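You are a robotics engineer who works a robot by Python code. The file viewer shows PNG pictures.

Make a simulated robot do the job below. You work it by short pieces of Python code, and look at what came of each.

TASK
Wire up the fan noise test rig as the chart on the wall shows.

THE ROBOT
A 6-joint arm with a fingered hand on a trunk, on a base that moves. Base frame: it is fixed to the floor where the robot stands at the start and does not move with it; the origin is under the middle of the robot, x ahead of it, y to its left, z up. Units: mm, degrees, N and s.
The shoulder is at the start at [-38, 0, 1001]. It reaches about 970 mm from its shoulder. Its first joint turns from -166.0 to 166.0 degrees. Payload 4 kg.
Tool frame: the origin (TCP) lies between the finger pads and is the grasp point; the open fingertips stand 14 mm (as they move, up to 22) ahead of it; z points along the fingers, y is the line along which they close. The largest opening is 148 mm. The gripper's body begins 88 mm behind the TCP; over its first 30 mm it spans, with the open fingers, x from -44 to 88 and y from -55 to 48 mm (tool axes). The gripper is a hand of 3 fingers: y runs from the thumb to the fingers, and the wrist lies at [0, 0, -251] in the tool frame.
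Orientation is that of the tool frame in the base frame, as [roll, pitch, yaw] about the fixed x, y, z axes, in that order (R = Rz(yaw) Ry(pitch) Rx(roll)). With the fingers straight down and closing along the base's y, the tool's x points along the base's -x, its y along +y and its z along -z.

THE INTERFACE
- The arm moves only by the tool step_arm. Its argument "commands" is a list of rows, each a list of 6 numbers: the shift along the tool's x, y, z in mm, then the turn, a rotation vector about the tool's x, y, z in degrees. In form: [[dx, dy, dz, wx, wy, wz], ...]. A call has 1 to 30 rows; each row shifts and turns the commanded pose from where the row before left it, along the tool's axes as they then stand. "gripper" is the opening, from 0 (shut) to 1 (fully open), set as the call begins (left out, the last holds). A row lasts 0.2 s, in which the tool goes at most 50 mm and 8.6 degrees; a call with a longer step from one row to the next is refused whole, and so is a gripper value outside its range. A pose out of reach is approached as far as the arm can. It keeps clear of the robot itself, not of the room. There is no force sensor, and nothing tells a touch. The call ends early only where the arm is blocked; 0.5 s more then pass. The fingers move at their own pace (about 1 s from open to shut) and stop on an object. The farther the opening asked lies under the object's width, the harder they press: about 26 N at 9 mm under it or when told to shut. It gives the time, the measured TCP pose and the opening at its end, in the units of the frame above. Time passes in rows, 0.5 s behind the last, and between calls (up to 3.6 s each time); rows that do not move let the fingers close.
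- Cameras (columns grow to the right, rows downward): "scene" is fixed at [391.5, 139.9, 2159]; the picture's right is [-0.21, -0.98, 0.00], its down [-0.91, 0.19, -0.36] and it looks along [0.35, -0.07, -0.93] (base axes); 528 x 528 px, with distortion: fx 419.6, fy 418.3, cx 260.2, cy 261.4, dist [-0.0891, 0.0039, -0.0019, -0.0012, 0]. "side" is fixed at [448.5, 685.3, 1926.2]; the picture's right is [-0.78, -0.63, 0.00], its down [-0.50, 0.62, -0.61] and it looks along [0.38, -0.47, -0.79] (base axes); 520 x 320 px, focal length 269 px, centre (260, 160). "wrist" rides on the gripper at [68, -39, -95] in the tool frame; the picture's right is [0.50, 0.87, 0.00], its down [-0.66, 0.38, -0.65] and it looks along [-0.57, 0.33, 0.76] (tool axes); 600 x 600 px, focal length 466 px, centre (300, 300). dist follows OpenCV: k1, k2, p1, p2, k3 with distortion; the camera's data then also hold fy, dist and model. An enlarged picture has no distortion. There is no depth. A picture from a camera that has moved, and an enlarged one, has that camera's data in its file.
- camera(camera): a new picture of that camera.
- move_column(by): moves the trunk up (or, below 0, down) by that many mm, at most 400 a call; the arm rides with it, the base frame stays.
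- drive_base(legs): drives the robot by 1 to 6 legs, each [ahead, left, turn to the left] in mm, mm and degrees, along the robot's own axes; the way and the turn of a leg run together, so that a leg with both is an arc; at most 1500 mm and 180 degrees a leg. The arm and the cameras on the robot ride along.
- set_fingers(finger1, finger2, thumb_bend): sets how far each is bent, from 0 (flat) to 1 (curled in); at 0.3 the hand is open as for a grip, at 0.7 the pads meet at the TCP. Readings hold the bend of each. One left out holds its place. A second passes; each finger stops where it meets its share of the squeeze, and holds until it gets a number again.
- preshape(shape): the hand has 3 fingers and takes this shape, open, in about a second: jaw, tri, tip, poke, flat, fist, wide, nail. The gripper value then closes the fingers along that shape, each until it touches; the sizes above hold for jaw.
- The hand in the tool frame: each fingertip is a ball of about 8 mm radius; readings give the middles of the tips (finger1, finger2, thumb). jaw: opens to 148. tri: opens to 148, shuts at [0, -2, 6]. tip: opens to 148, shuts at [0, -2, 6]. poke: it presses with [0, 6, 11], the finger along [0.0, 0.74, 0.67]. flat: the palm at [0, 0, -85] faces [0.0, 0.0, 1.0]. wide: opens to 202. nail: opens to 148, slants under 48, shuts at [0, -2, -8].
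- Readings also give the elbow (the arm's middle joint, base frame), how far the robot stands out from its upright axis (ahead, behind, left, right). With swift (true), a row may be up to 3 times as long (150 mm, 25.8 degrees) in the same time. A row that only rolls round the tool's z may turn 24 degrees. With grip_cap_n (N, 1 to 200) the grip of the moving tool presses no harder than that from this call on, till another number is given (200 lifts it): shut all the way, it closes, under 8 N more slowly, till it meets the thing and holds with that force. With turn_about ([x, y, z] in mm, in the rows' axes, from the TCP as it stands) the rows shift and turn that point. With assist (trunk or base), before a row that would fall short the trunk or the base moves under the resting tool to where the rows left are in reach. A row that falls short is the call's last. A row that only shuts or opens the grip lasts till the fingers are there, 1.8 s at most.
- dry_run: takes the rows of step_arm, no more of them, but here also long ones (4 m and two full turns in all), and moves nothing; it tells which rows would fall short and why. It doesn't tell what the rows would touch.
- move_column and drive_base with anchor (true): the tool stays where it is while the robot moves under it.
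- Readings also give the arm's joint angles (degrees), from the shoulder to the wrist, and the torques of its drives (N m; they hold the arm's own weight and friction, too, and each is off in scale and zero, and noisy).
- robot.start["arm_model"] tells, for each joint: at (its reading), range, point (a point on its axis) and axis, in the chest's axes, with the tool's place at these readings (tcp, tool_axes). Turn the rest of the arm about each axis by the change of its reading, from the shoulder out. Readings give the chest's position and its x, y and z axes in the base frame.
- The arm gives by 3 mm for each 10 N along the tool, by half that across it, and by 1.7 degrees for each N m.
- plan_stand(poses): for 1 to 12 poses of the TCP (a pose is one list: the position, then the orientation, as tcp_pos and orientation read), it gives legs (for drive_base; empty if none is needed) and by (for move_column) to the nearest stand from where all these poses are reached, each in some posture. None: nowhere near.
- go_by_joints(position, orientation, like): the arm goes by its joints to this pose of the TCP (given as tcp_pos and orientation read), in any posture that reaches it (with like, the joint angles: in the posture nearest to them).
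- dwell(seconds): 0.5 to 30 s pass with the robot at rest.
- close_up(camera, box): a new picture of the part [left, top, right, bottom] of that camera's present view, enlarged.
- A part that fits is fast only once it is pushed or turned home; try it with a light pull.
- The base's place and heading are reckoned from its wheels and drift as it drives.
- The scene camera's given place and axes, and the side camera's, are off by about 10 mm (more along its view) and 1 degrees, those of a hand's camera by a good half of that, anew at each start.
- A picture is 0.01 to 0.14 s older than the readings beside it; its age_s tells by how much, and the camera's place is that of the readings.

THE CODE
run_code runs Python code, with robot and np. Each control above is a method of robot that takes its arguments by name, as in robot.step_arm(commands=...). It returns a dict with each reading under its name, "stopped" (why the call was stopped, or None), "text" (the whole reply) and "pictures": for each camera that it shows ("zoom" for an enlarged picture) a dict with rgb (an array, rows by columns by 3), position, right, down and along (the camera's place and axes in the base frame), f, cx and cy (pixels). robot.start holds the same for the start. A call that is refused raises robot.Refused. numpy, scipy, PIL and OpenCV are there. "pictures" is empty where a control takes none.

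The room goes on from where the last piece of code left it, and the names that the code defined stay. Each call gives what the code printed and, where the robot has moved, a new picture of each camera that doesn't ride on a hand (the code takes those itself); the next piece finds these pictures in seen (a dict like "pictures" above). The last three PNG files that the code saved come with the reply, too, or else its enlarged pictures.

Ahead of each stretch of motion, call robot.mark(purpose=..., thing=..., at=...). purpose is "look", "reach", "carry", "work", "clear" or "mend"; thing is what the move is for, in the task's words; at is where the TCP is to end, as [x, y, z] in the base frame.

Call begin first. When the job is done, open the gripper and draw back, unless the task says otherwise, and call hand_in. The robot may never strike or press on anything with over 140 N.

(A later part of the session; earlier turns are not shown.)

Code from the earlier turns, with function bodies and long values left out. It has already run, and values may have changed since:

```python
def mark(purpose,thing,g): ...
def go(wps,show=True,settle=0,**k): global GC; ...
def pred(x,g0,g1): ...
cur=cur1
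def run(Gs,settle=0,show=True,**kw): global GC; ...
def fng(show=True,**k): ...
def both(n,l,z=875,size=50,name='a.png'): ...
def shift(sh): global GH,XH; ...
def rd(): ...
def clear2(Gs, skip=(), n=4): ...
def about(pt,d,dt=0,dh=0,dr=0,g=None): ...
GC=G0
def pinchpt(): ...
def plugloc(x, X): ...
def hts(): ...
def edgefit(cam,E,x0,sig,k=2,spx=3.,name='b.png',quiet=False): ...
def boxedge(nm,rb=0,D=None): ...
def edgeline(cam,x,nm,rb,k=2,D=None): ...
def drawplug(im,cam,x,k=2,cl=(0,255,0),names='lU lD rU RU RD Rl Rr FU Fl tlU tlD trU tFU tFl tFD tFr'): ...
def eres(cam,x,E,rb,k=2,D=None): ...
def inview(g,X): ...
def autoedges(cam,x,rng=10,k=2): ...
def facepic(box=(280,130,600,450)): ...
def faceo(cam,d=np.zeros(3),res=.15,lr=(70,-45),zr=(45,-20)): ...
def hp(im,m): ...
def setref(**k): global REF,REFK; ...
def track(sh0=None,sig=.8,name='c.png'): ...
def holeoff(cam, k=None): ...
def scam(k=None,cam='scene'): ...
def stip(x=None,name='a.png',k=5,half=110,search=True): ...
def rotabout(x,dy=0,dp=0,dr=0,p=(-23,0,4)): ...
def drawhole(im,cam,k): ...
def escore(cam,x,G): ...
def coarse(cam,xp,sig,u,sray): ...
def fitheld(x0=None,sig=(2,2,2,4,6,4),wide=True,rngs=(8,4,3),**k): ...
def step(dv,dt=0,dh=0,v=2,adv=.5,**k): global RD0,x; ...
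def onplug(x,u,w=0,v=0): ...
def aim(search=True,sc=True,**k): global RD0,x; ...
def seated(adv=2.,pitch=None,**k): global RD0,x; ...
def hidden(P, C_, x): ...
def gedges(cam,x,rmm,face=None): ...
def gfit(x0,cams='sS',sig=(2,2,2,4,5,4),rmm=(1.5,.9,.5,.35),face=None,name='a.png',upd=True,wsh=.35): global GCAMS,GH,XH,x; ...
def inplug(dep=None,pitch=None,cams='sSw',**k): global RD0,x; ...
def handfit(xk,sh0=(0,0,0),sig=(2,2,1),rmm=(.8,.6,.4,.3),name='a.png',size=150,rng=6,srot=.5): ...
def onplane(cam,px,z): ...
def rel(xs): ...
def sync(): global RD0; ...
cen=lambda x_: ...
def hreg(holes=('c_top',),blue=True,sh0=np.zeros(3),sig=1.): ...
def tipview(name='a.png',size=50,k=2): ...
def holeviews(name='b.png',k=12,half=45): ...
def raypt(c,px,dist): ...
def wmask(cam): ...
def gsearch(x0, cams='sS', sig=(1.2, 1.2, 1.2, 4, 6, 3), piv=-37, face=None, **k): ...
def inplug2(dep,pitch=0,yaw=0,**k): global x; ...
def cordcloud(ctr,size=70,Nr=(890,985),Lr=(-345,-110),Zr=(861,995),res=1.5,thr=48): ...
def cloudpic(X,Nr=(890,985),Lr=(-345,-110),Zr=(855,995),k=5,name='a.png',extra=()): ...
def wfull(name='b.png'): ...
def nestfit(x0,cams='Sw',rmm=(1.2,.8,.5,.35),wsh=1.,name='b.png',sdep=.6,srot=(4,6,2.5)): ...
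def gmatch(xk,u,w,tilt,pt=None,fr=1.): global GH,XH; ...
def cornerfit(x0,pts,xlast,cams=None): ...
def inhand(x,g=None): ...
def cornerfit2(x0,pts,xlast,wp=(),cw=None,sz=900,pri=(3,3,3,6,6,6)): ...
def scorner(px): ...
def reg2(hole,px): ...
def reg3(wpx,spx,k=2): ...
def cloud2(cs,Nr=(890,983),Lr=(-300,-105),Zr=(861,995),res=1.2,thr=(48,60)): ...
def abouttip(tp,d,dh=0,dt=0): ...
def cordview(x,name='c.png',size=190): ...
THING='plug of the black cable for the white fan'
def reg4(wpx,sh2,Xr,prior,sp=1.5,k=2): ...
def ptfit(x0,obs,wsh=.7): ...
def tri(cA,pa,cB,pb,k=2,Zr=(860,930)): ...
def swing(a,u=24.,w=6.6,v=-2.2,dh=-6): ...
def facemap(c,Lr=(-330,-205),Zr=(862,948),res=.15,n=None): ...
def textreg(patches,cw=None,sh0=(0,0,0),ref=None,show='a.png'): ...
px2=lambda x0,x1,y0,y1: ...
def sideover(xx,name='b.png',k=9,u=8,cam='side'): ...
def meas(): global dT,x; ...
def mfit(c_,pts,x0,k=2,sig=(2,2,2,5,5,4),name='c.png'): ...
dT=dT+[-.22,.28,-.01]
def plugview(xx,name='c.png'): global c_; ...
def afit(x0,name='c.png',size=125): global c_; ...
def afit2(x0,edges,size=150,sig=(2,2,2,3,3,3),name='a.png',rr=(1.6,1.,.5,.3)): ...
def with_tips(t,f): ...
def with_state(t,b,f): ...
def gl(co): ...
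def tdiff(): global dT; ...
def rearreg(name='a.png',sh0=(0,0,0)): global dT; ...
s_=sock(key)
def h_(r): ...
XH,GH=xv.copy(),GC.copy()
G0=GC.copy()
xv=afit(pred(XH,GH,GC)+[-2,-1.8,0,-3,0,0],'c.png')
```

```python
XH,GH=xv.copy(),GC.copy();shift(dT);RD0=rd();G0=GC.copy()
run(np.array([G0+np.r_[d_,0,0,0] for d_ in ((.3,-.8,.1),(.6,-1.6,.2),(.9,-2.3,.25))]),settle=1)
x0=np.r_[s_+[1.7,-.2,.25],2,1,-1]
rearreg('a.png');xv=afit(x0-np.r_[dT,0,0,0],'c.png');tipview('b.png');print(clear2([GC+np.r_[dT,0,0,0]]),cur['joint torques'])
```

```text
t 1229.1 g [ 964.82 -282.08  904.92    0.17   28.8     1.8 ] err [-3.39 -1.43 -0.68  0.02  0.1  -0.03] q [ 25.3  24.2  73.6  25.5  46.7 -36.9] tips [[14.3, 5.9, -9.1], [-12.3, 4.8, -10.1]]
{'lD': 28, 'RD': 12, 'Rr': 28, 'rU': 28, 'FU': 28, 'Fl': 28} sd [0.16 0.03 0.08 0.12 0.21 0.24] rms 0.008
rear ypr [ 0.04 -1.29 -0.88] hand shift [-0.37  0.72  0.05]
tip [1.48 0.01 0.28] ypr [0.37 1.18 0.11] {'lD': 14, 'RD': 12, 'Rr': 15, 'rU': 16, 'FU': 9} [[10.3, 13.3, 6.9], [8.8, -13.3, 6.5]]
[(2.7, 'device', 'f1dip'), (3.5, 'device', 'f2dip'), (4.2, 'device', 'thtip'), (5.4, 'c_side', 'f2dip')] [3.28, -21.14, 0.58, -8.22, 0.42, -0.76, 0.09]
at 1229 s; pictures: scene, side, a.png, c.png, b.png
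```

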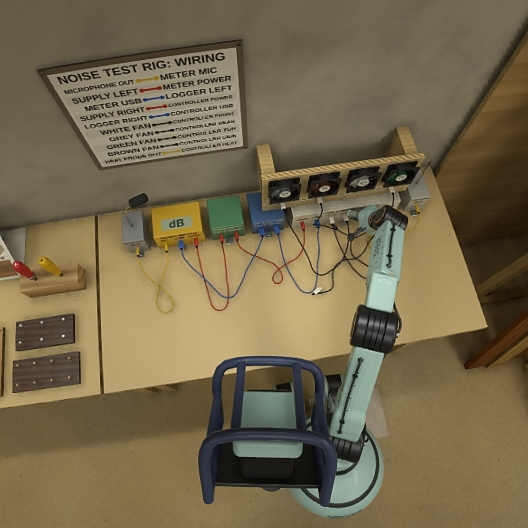

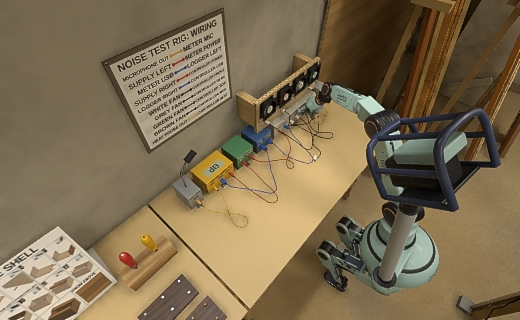

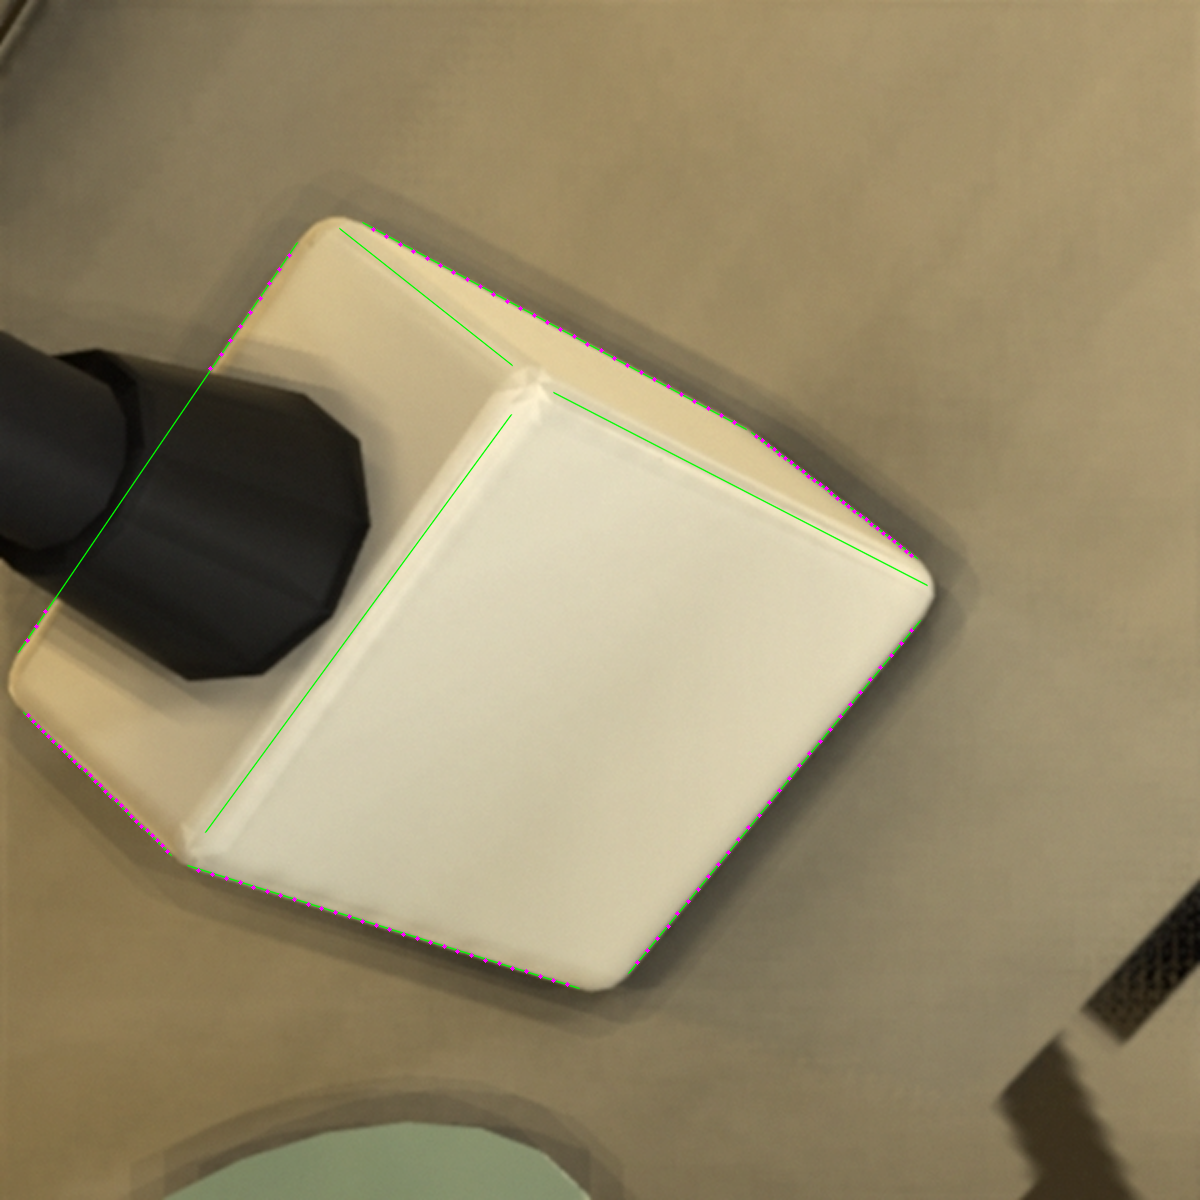

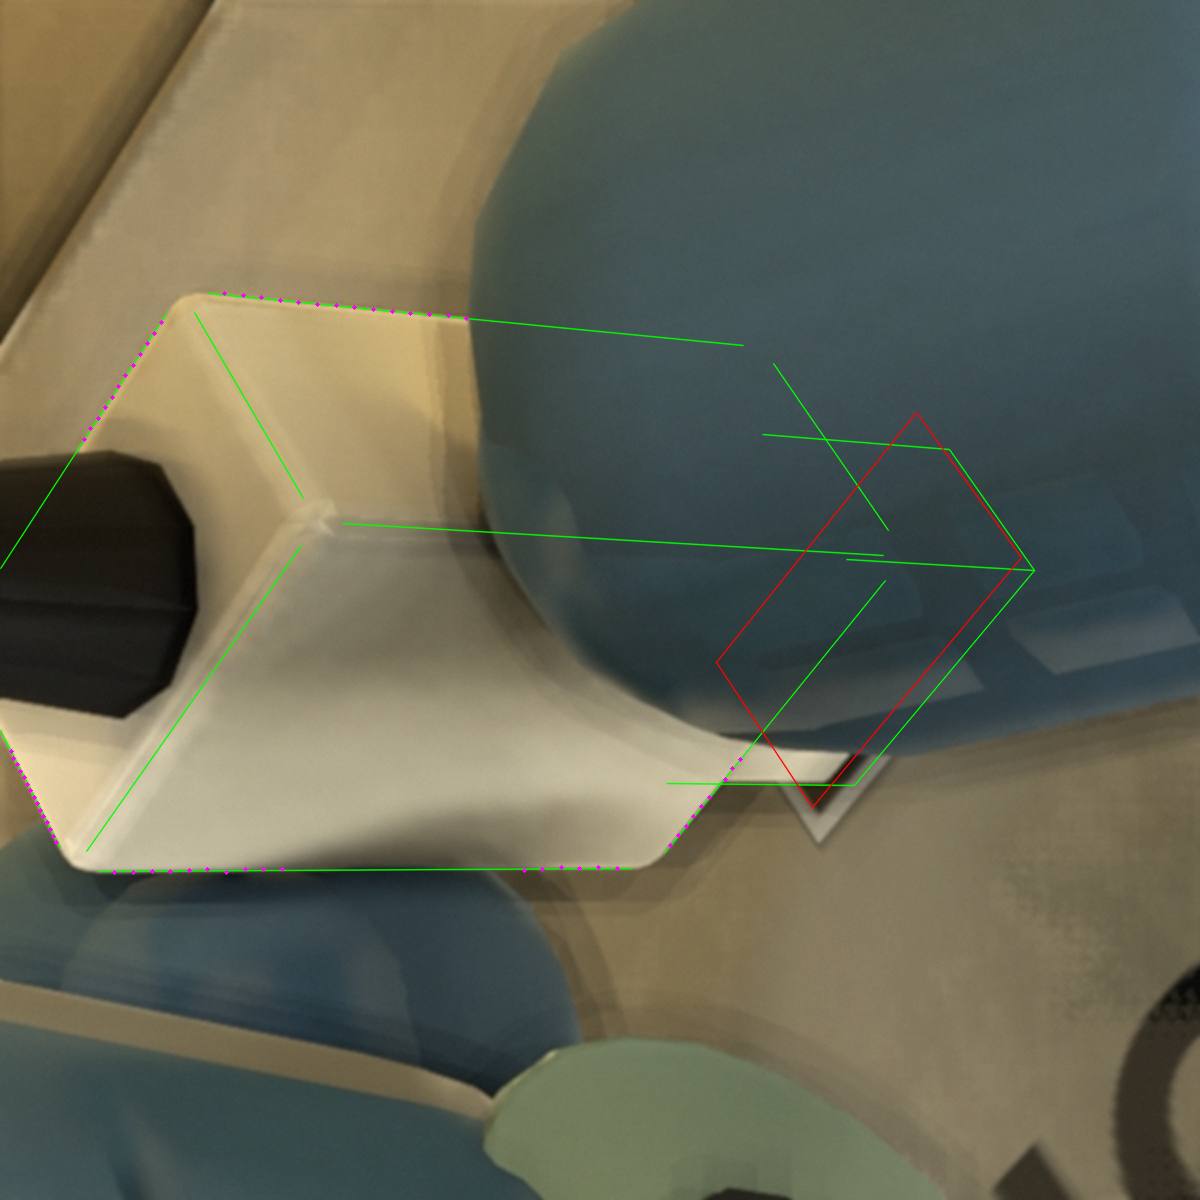

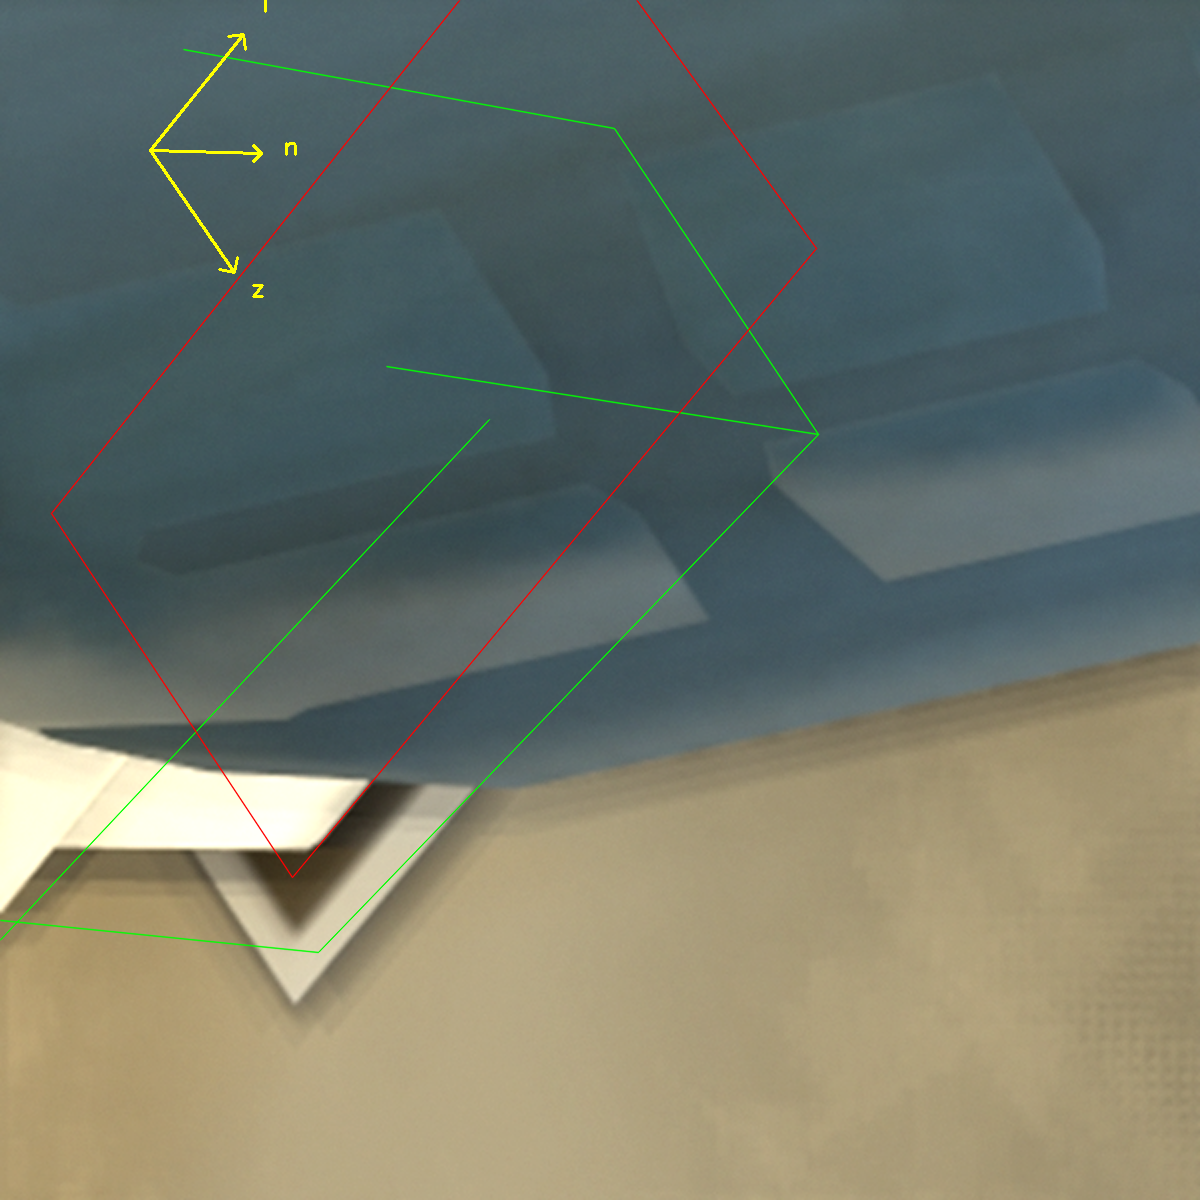

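```python
XH,GH=xv.copy(),GC.copy();shift(dT);RD0=rd();G0=GC.copy()
run(np.array([G0+np.r_[d_,0,0,0] for d_ in ((.5,-.7,.1),(.9,-1.5,.2),(1.0,-1.5,.2),(1.2,-.9,.1),(1.5,-.35,0))]),settle=1)
x0=np.r_[s_+[1.9,-.2,.25],0,1,0]
rearreg('a.png');xv=afit(x0-np.r_[dT,0,0,0],'c.png');tipview('b.png');print(clear2([GC+np.r_[dT,0,0,0]]),cur['joint torques'])
```

```text
t 1230.6 g [ 966.98 -283.15  905.62    0.17   28.8     1.7 ] err [-2.36 -2.86 -0.03  0.02  0.1  -0.13] q [ 25.4  24.5  73.1  25.4  46.8 -36.9] tips [[14.6, 5.2, -10.4], [-12.4, 5.8, -10.0]]
{'lD': 28, 'RD': 12, 'Rr': 28, 'rU': 28, 'FU': 28, 'Fl': 28} sd [0.16 0.03 0.08 0.11 0.21 0.23] rms 0.006
rear ypr [ 0.05 -1.29 -0.82] hand shift [ 0.19 -0.9  -0.54]
tip [1.48 0.   0.36] ypr [ 3.8   3.19 -2.22] {'lD': 16, 'RD': 12, 'Rr': 3, 'rU': 14, 'FU': 6} [[11.8, 13.1, 8.3], [10.7, -13.8, 6.3]]
[(0.9, 'device', 'f2dip'), (1.6, 'device', 'f1dip'), (2.5, 'device', 'thtip'), (4.3, 'c_side', 'f2dip')] [3.7, -21.57, 0.09, -7.56, 0.44, -0.58, 0.08]
at 1231 s; pictures: scene, side, a.png, c.png, b.png
```

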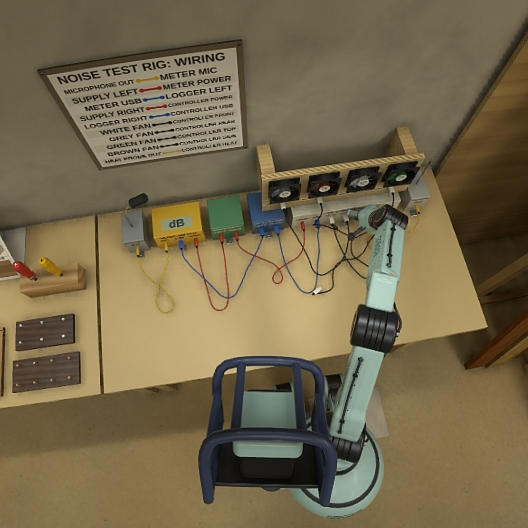

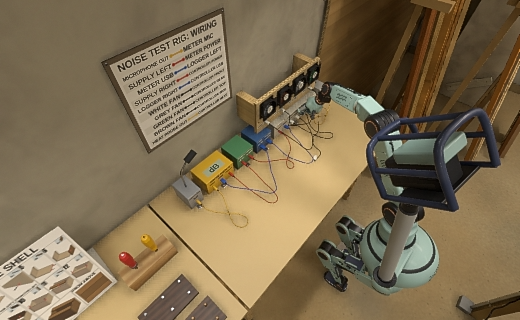

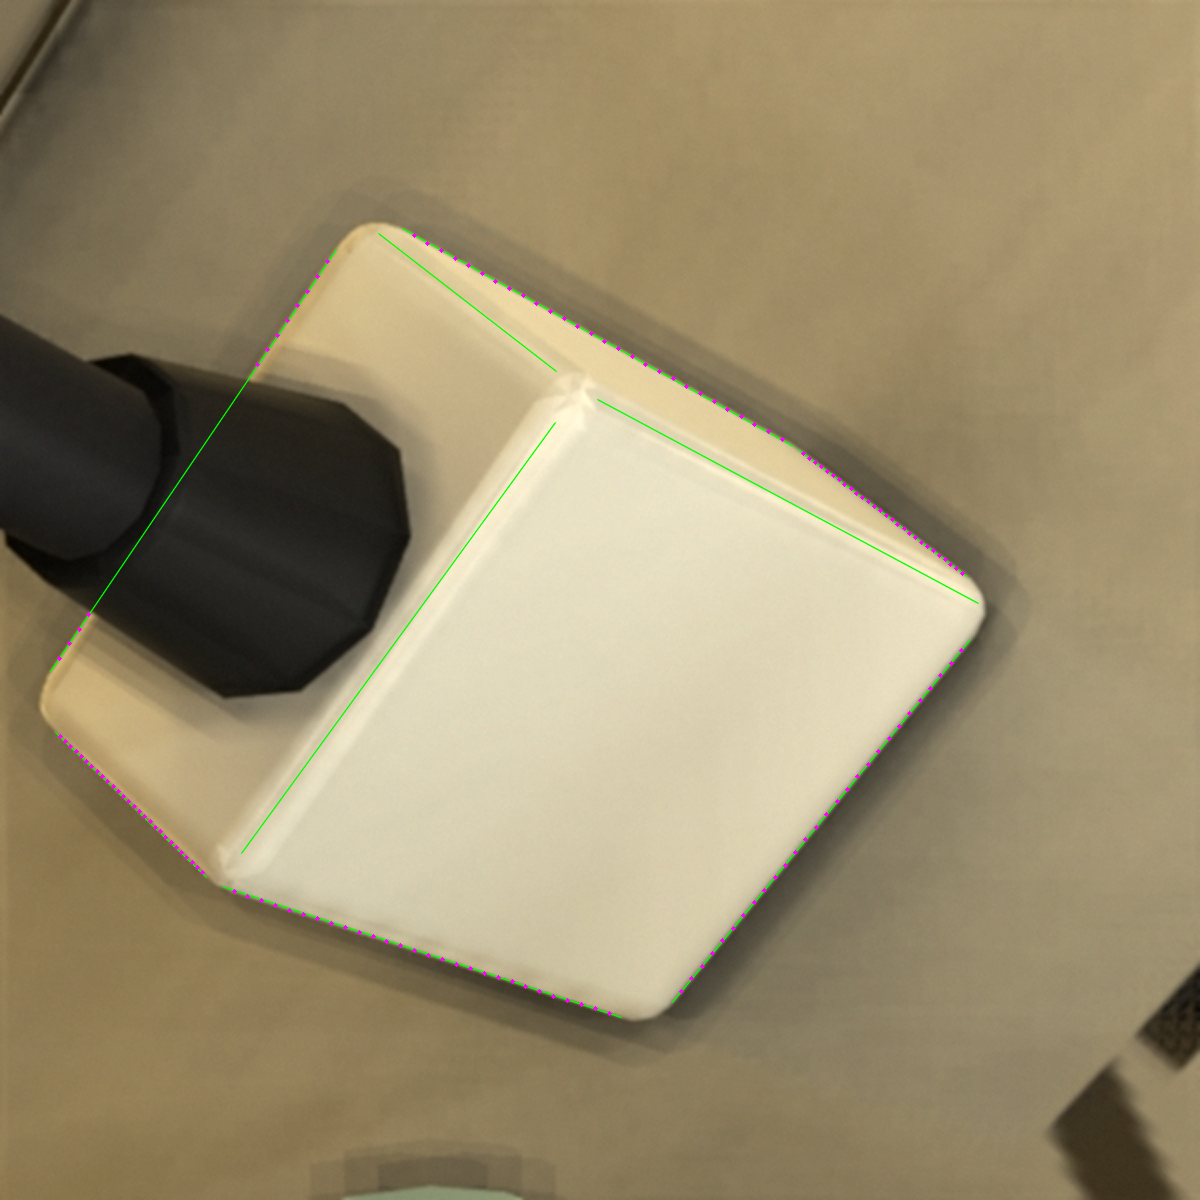

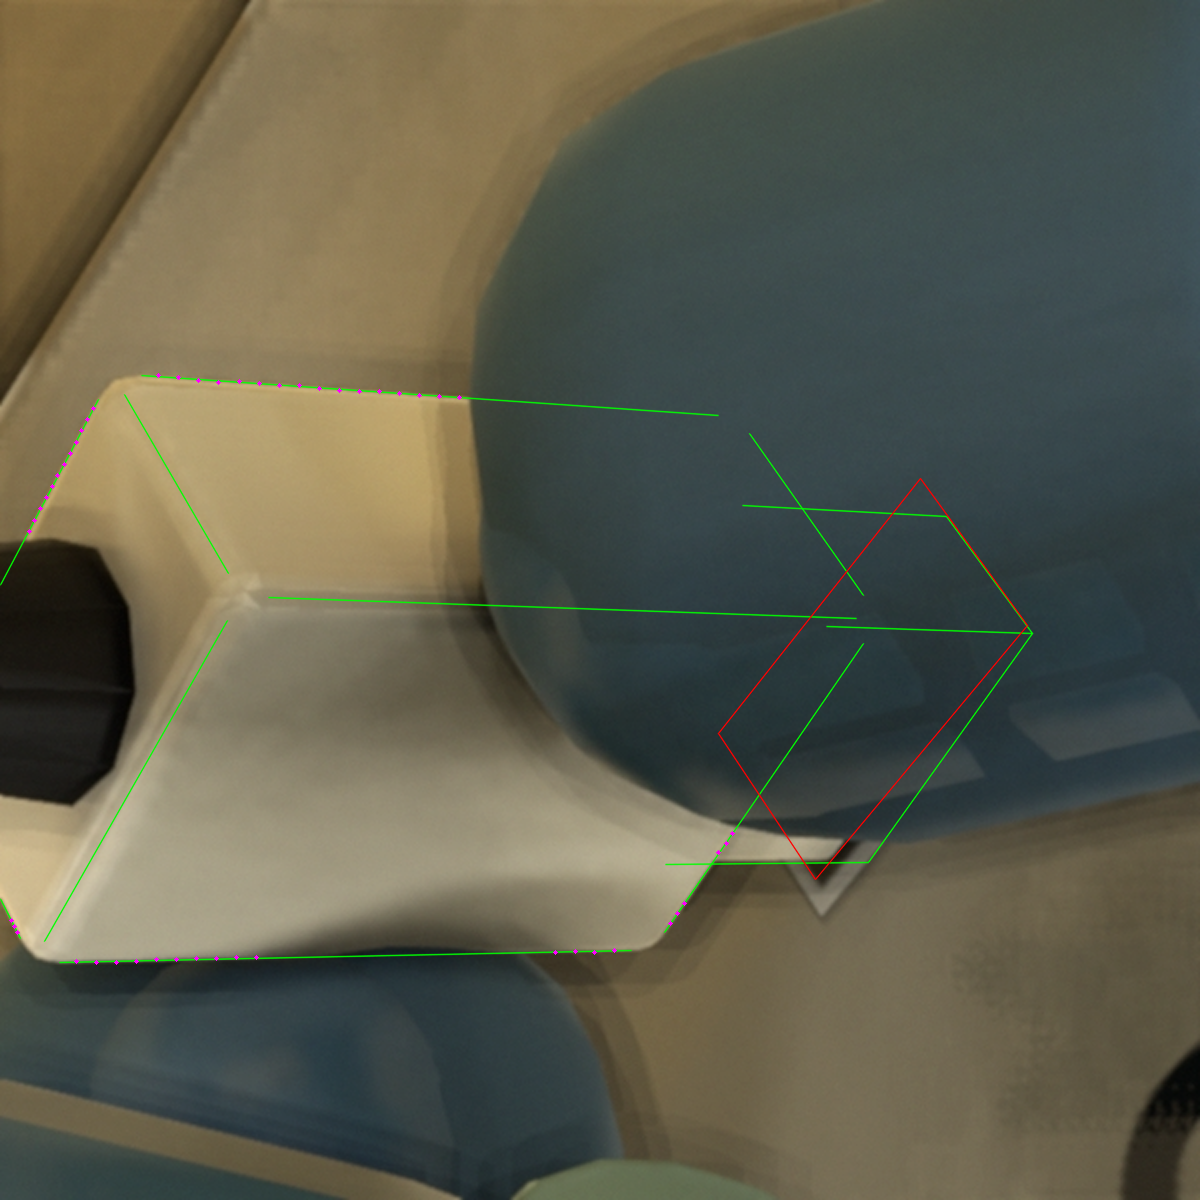

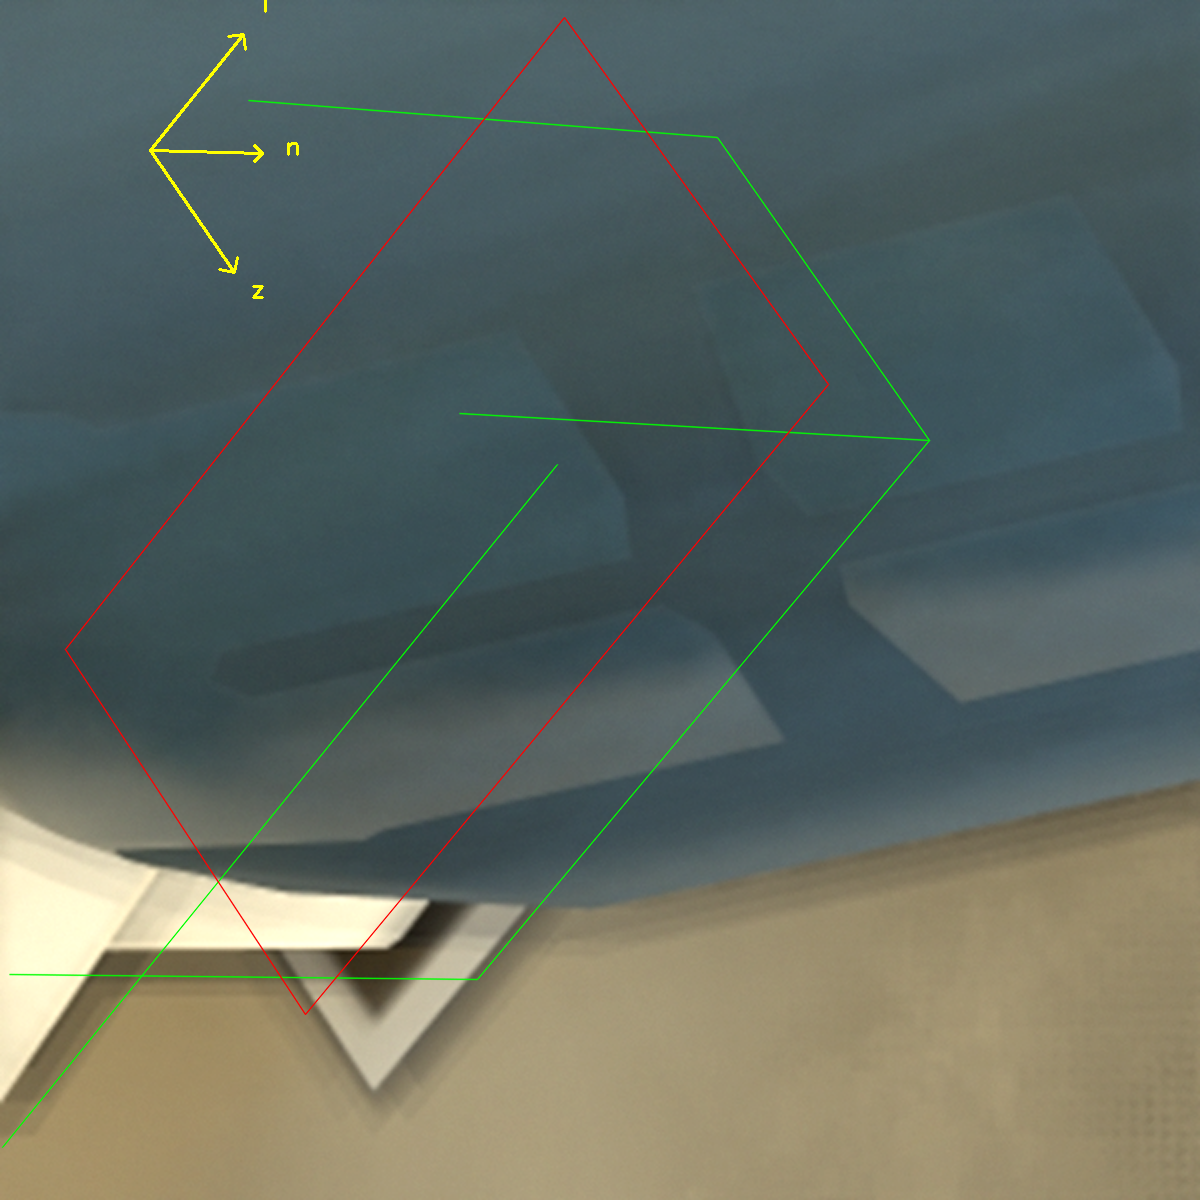

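```python
XH,GH=xv.copy(),GC.copy();shift(dT);RD0=rd();G0=GC.copy();pp=pinchpt()
run(np.array([about(pp,np.array(d_,float),dt=t_) for d_,t_ in (((.2,.6,.5),.6),((.45,1.2,.9),1.2))]),settle=1)
x0=np.r_[s_+[1.8,-.1,.25],0,1,0]
rearreg('a.png');xv=afit(x0-np.r_[dT,0,0,0],'c.png',size=140);tipview('b.png');print(clear2([GC+np.r_[dT,0,0,0]]),cur['joint torques'])
```

```text
t 1231.4 g [ 967.21 -281.63  905.36    0.07   29.8     1.7 ] err [-2.78 -1.64 -0.7  -0.08 -0.1  -0.13] q [ 25.3  23.8  74.5  26.4  45.3 -37.8] tips [[15.1, 6.3, -8.7], [-12.9, 5.3, -10.2]]
{'lD': 28, 'RD': 12, 'Rr': 28, 'rU': 28, 'FU': 28, 'Fl': 28} sd [0.16 0.03 0.08 0.12 0.21 0.24] rms 0.007
rear ypr [ 0.07 -1.15 -0.72] hand shift [-0.62  0.45  0.29]
tip [1.56 0.   0.18] ypr [-1.29 -0.9  -0.69] {'lD': 17, 'RD': 13, 'Rr': 23, 'rU': 17, 'FU': 10} [[11.7, 13.9, 7.0], [10.8, -14.2, 6.6]]
[(1.0, 'device', 'f1dip'), (1.7, 'device', 'f2dip'), (3.2, 'device', 'thtip'), (5.9, 'c_side', 'f2dip')] [2.74, -21.39, 0.55, -7.74, 0.51, -0.55, 0.03]
at 1231 s; pictures: scene, side, a.png, c.png, b.png
```

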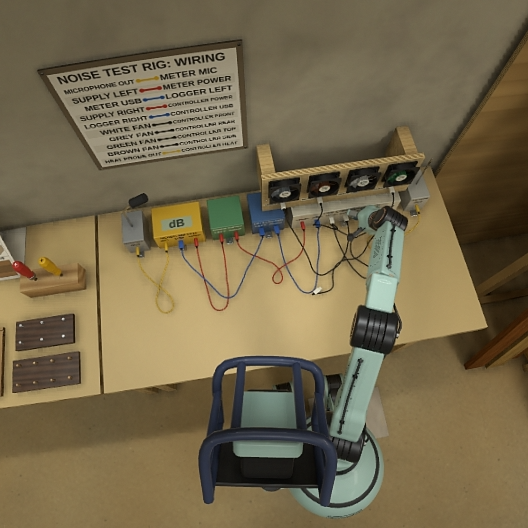

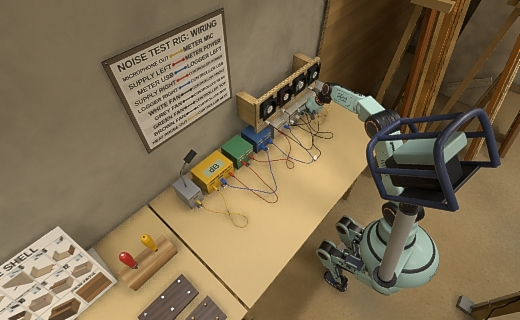

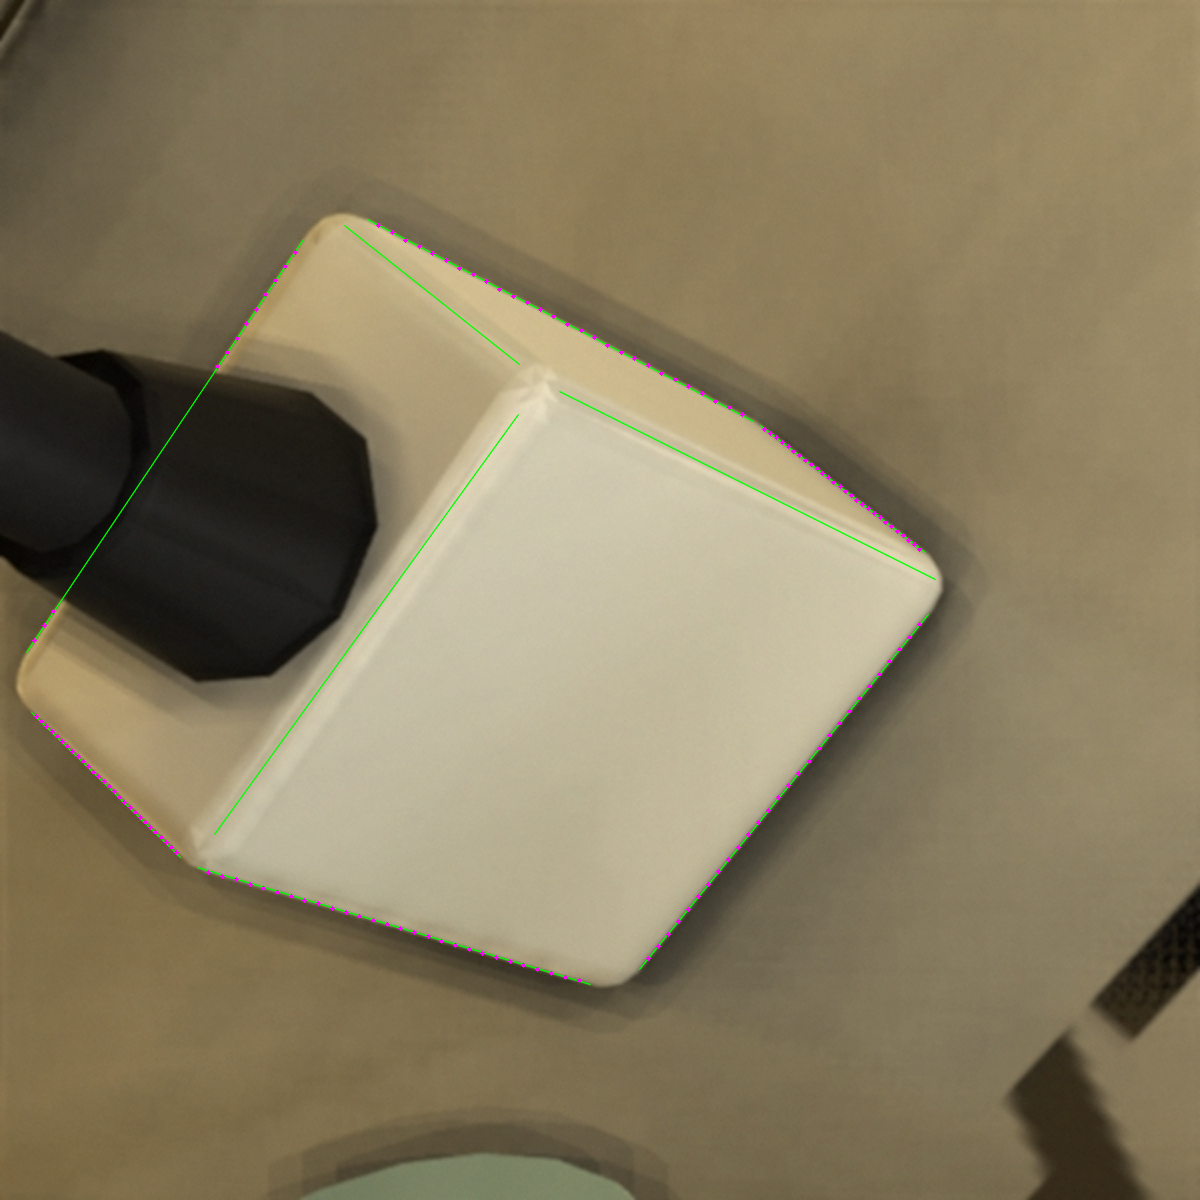

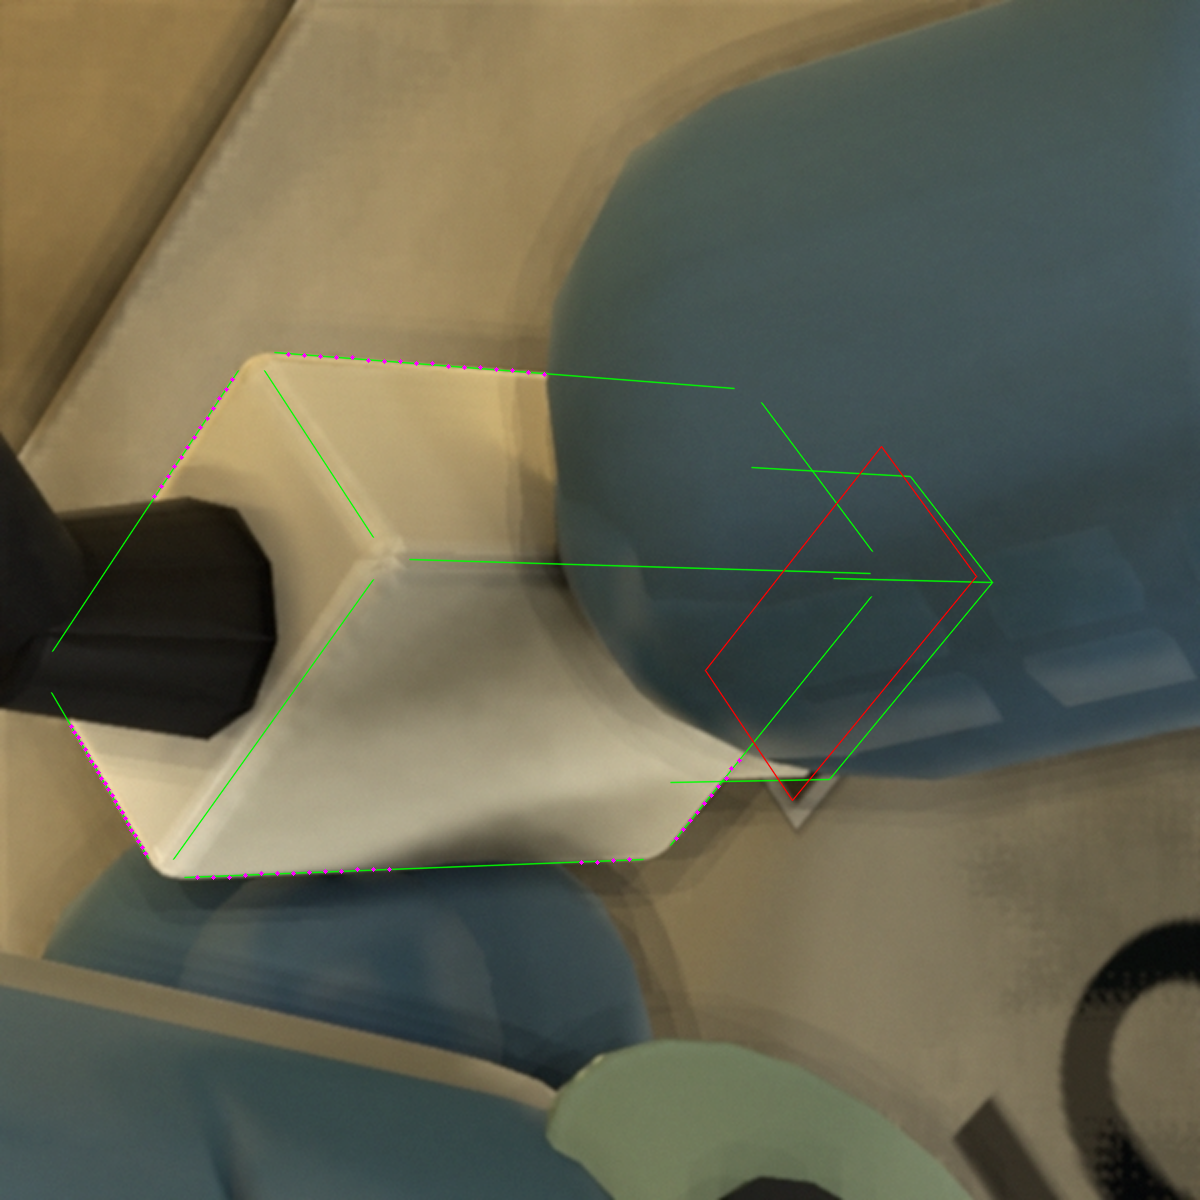

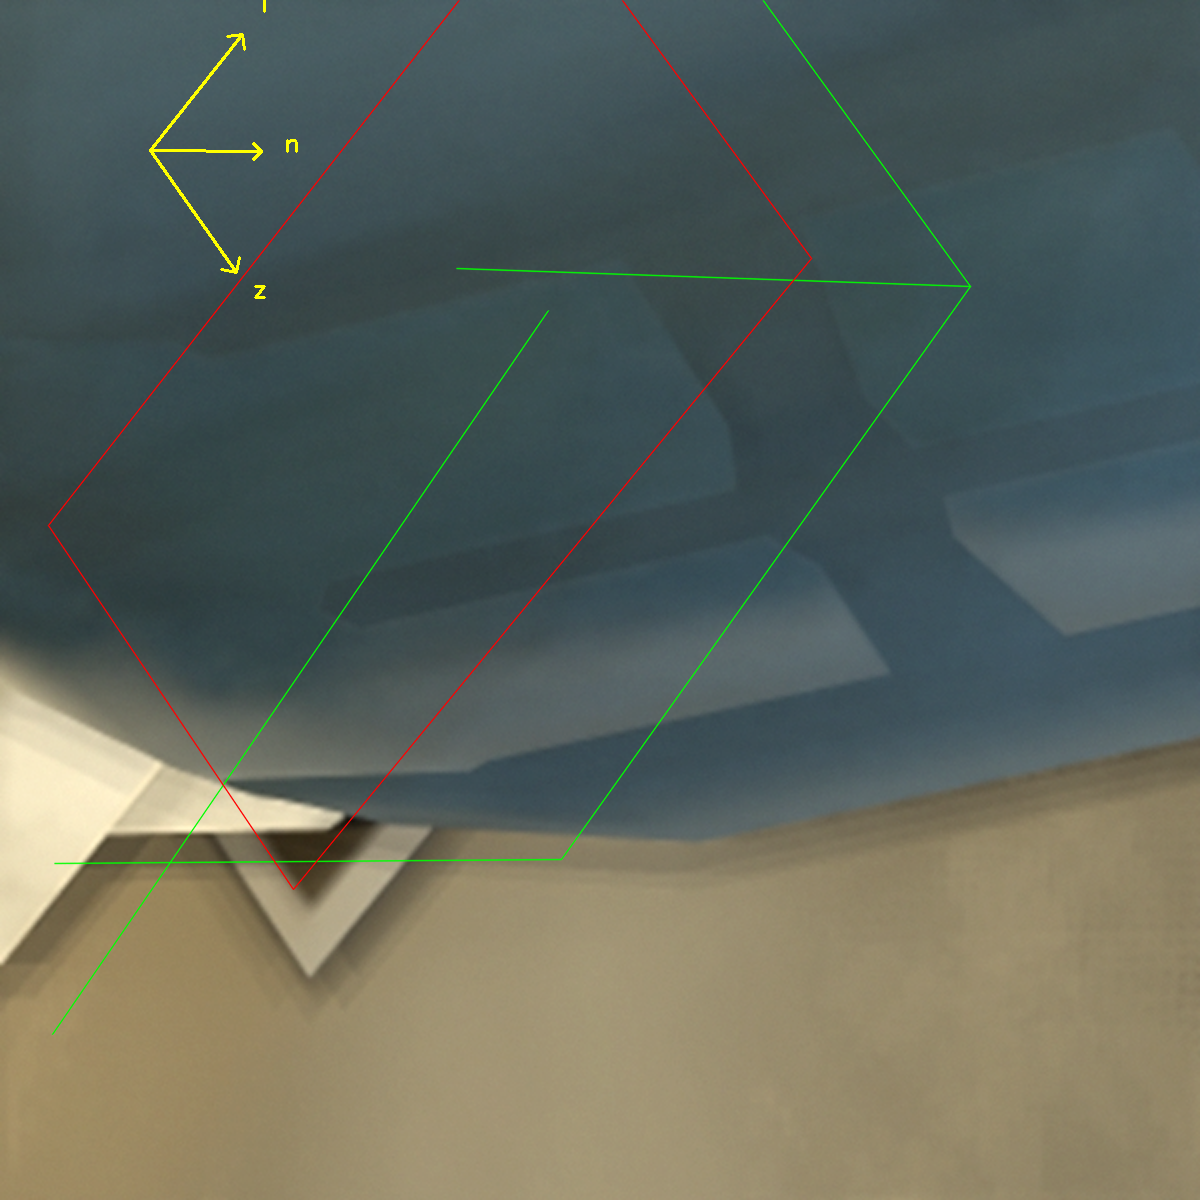

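```python
XH,GH=xv.copy(),GC.copy();shift(dT+[0,.05,-.15]);RD0=rd();pp=pinchpt()
Gs=np.array([about(pp,np.array(d_,float),dt=t_,dh=h_,dr=r_) for d_,t_,h_,r_ in (((-.6,0,.8),0,0,0),((-5.5,0,14),1,0,0),((-14,0,29),7,0,-.5),((-22,0,34),12,0,-1),((-25,0,34),14,0,-1.5))])
mark('clear',THING,Gs[-1]);print(clear2(Gs[1:]))
run(Gs,gripper=.16,grip_cap_n=18,settle=1);print(cur['bend'],cur['fingertips'])
fng(a=.63,b=.63,t=1)
wfull('c.png')
xk,sh=nestfit(np.r_[s_+[1.5,0,0],-1,2,0],rmm=(1.8,1.2,.8,.5,.35));both(*(s_+[-25,10,-10]),40,'a.png')
```

```text
[(6.7, 'device', 'f1dip'), (7.3, 'device', 'f2dip'), (9.2, 'device', 'thtip'), (17.4, 'c_side', 'f2dip')]
t 1233.0 g [ 942.48 -280.97  942.36    0.07   43.9     0.4 ] err [-1.92 -1.46  1.58 -0.08  0.    0.07] q [ 28.3  13.9  91.9  51.5  31.2 -63.3] tips [[17.0, 10.3, -8.2], [-16.4, 9.4, -7.3]]
[0.69, 0.69, 0.57] [[17.0, 10.3, -8.2], [-16.4, 9.4, -7.3], [0.4, -18.9, -7.8]]
t 1234.3 bend [0.7, 0.7, 0.94] [[11.5, 6.6, -0.8], [-12.1, 6.9, -0.5], [-0.1, 17.5, -28.7]] w 17.6
nest [ 1.12 -0.   -0.01] [-2.33 -0.06  0.95] hand shift [0.45 0.31 0.52]
at 1234 s; pictures: scene, side, c.png, b.png, a.png
```

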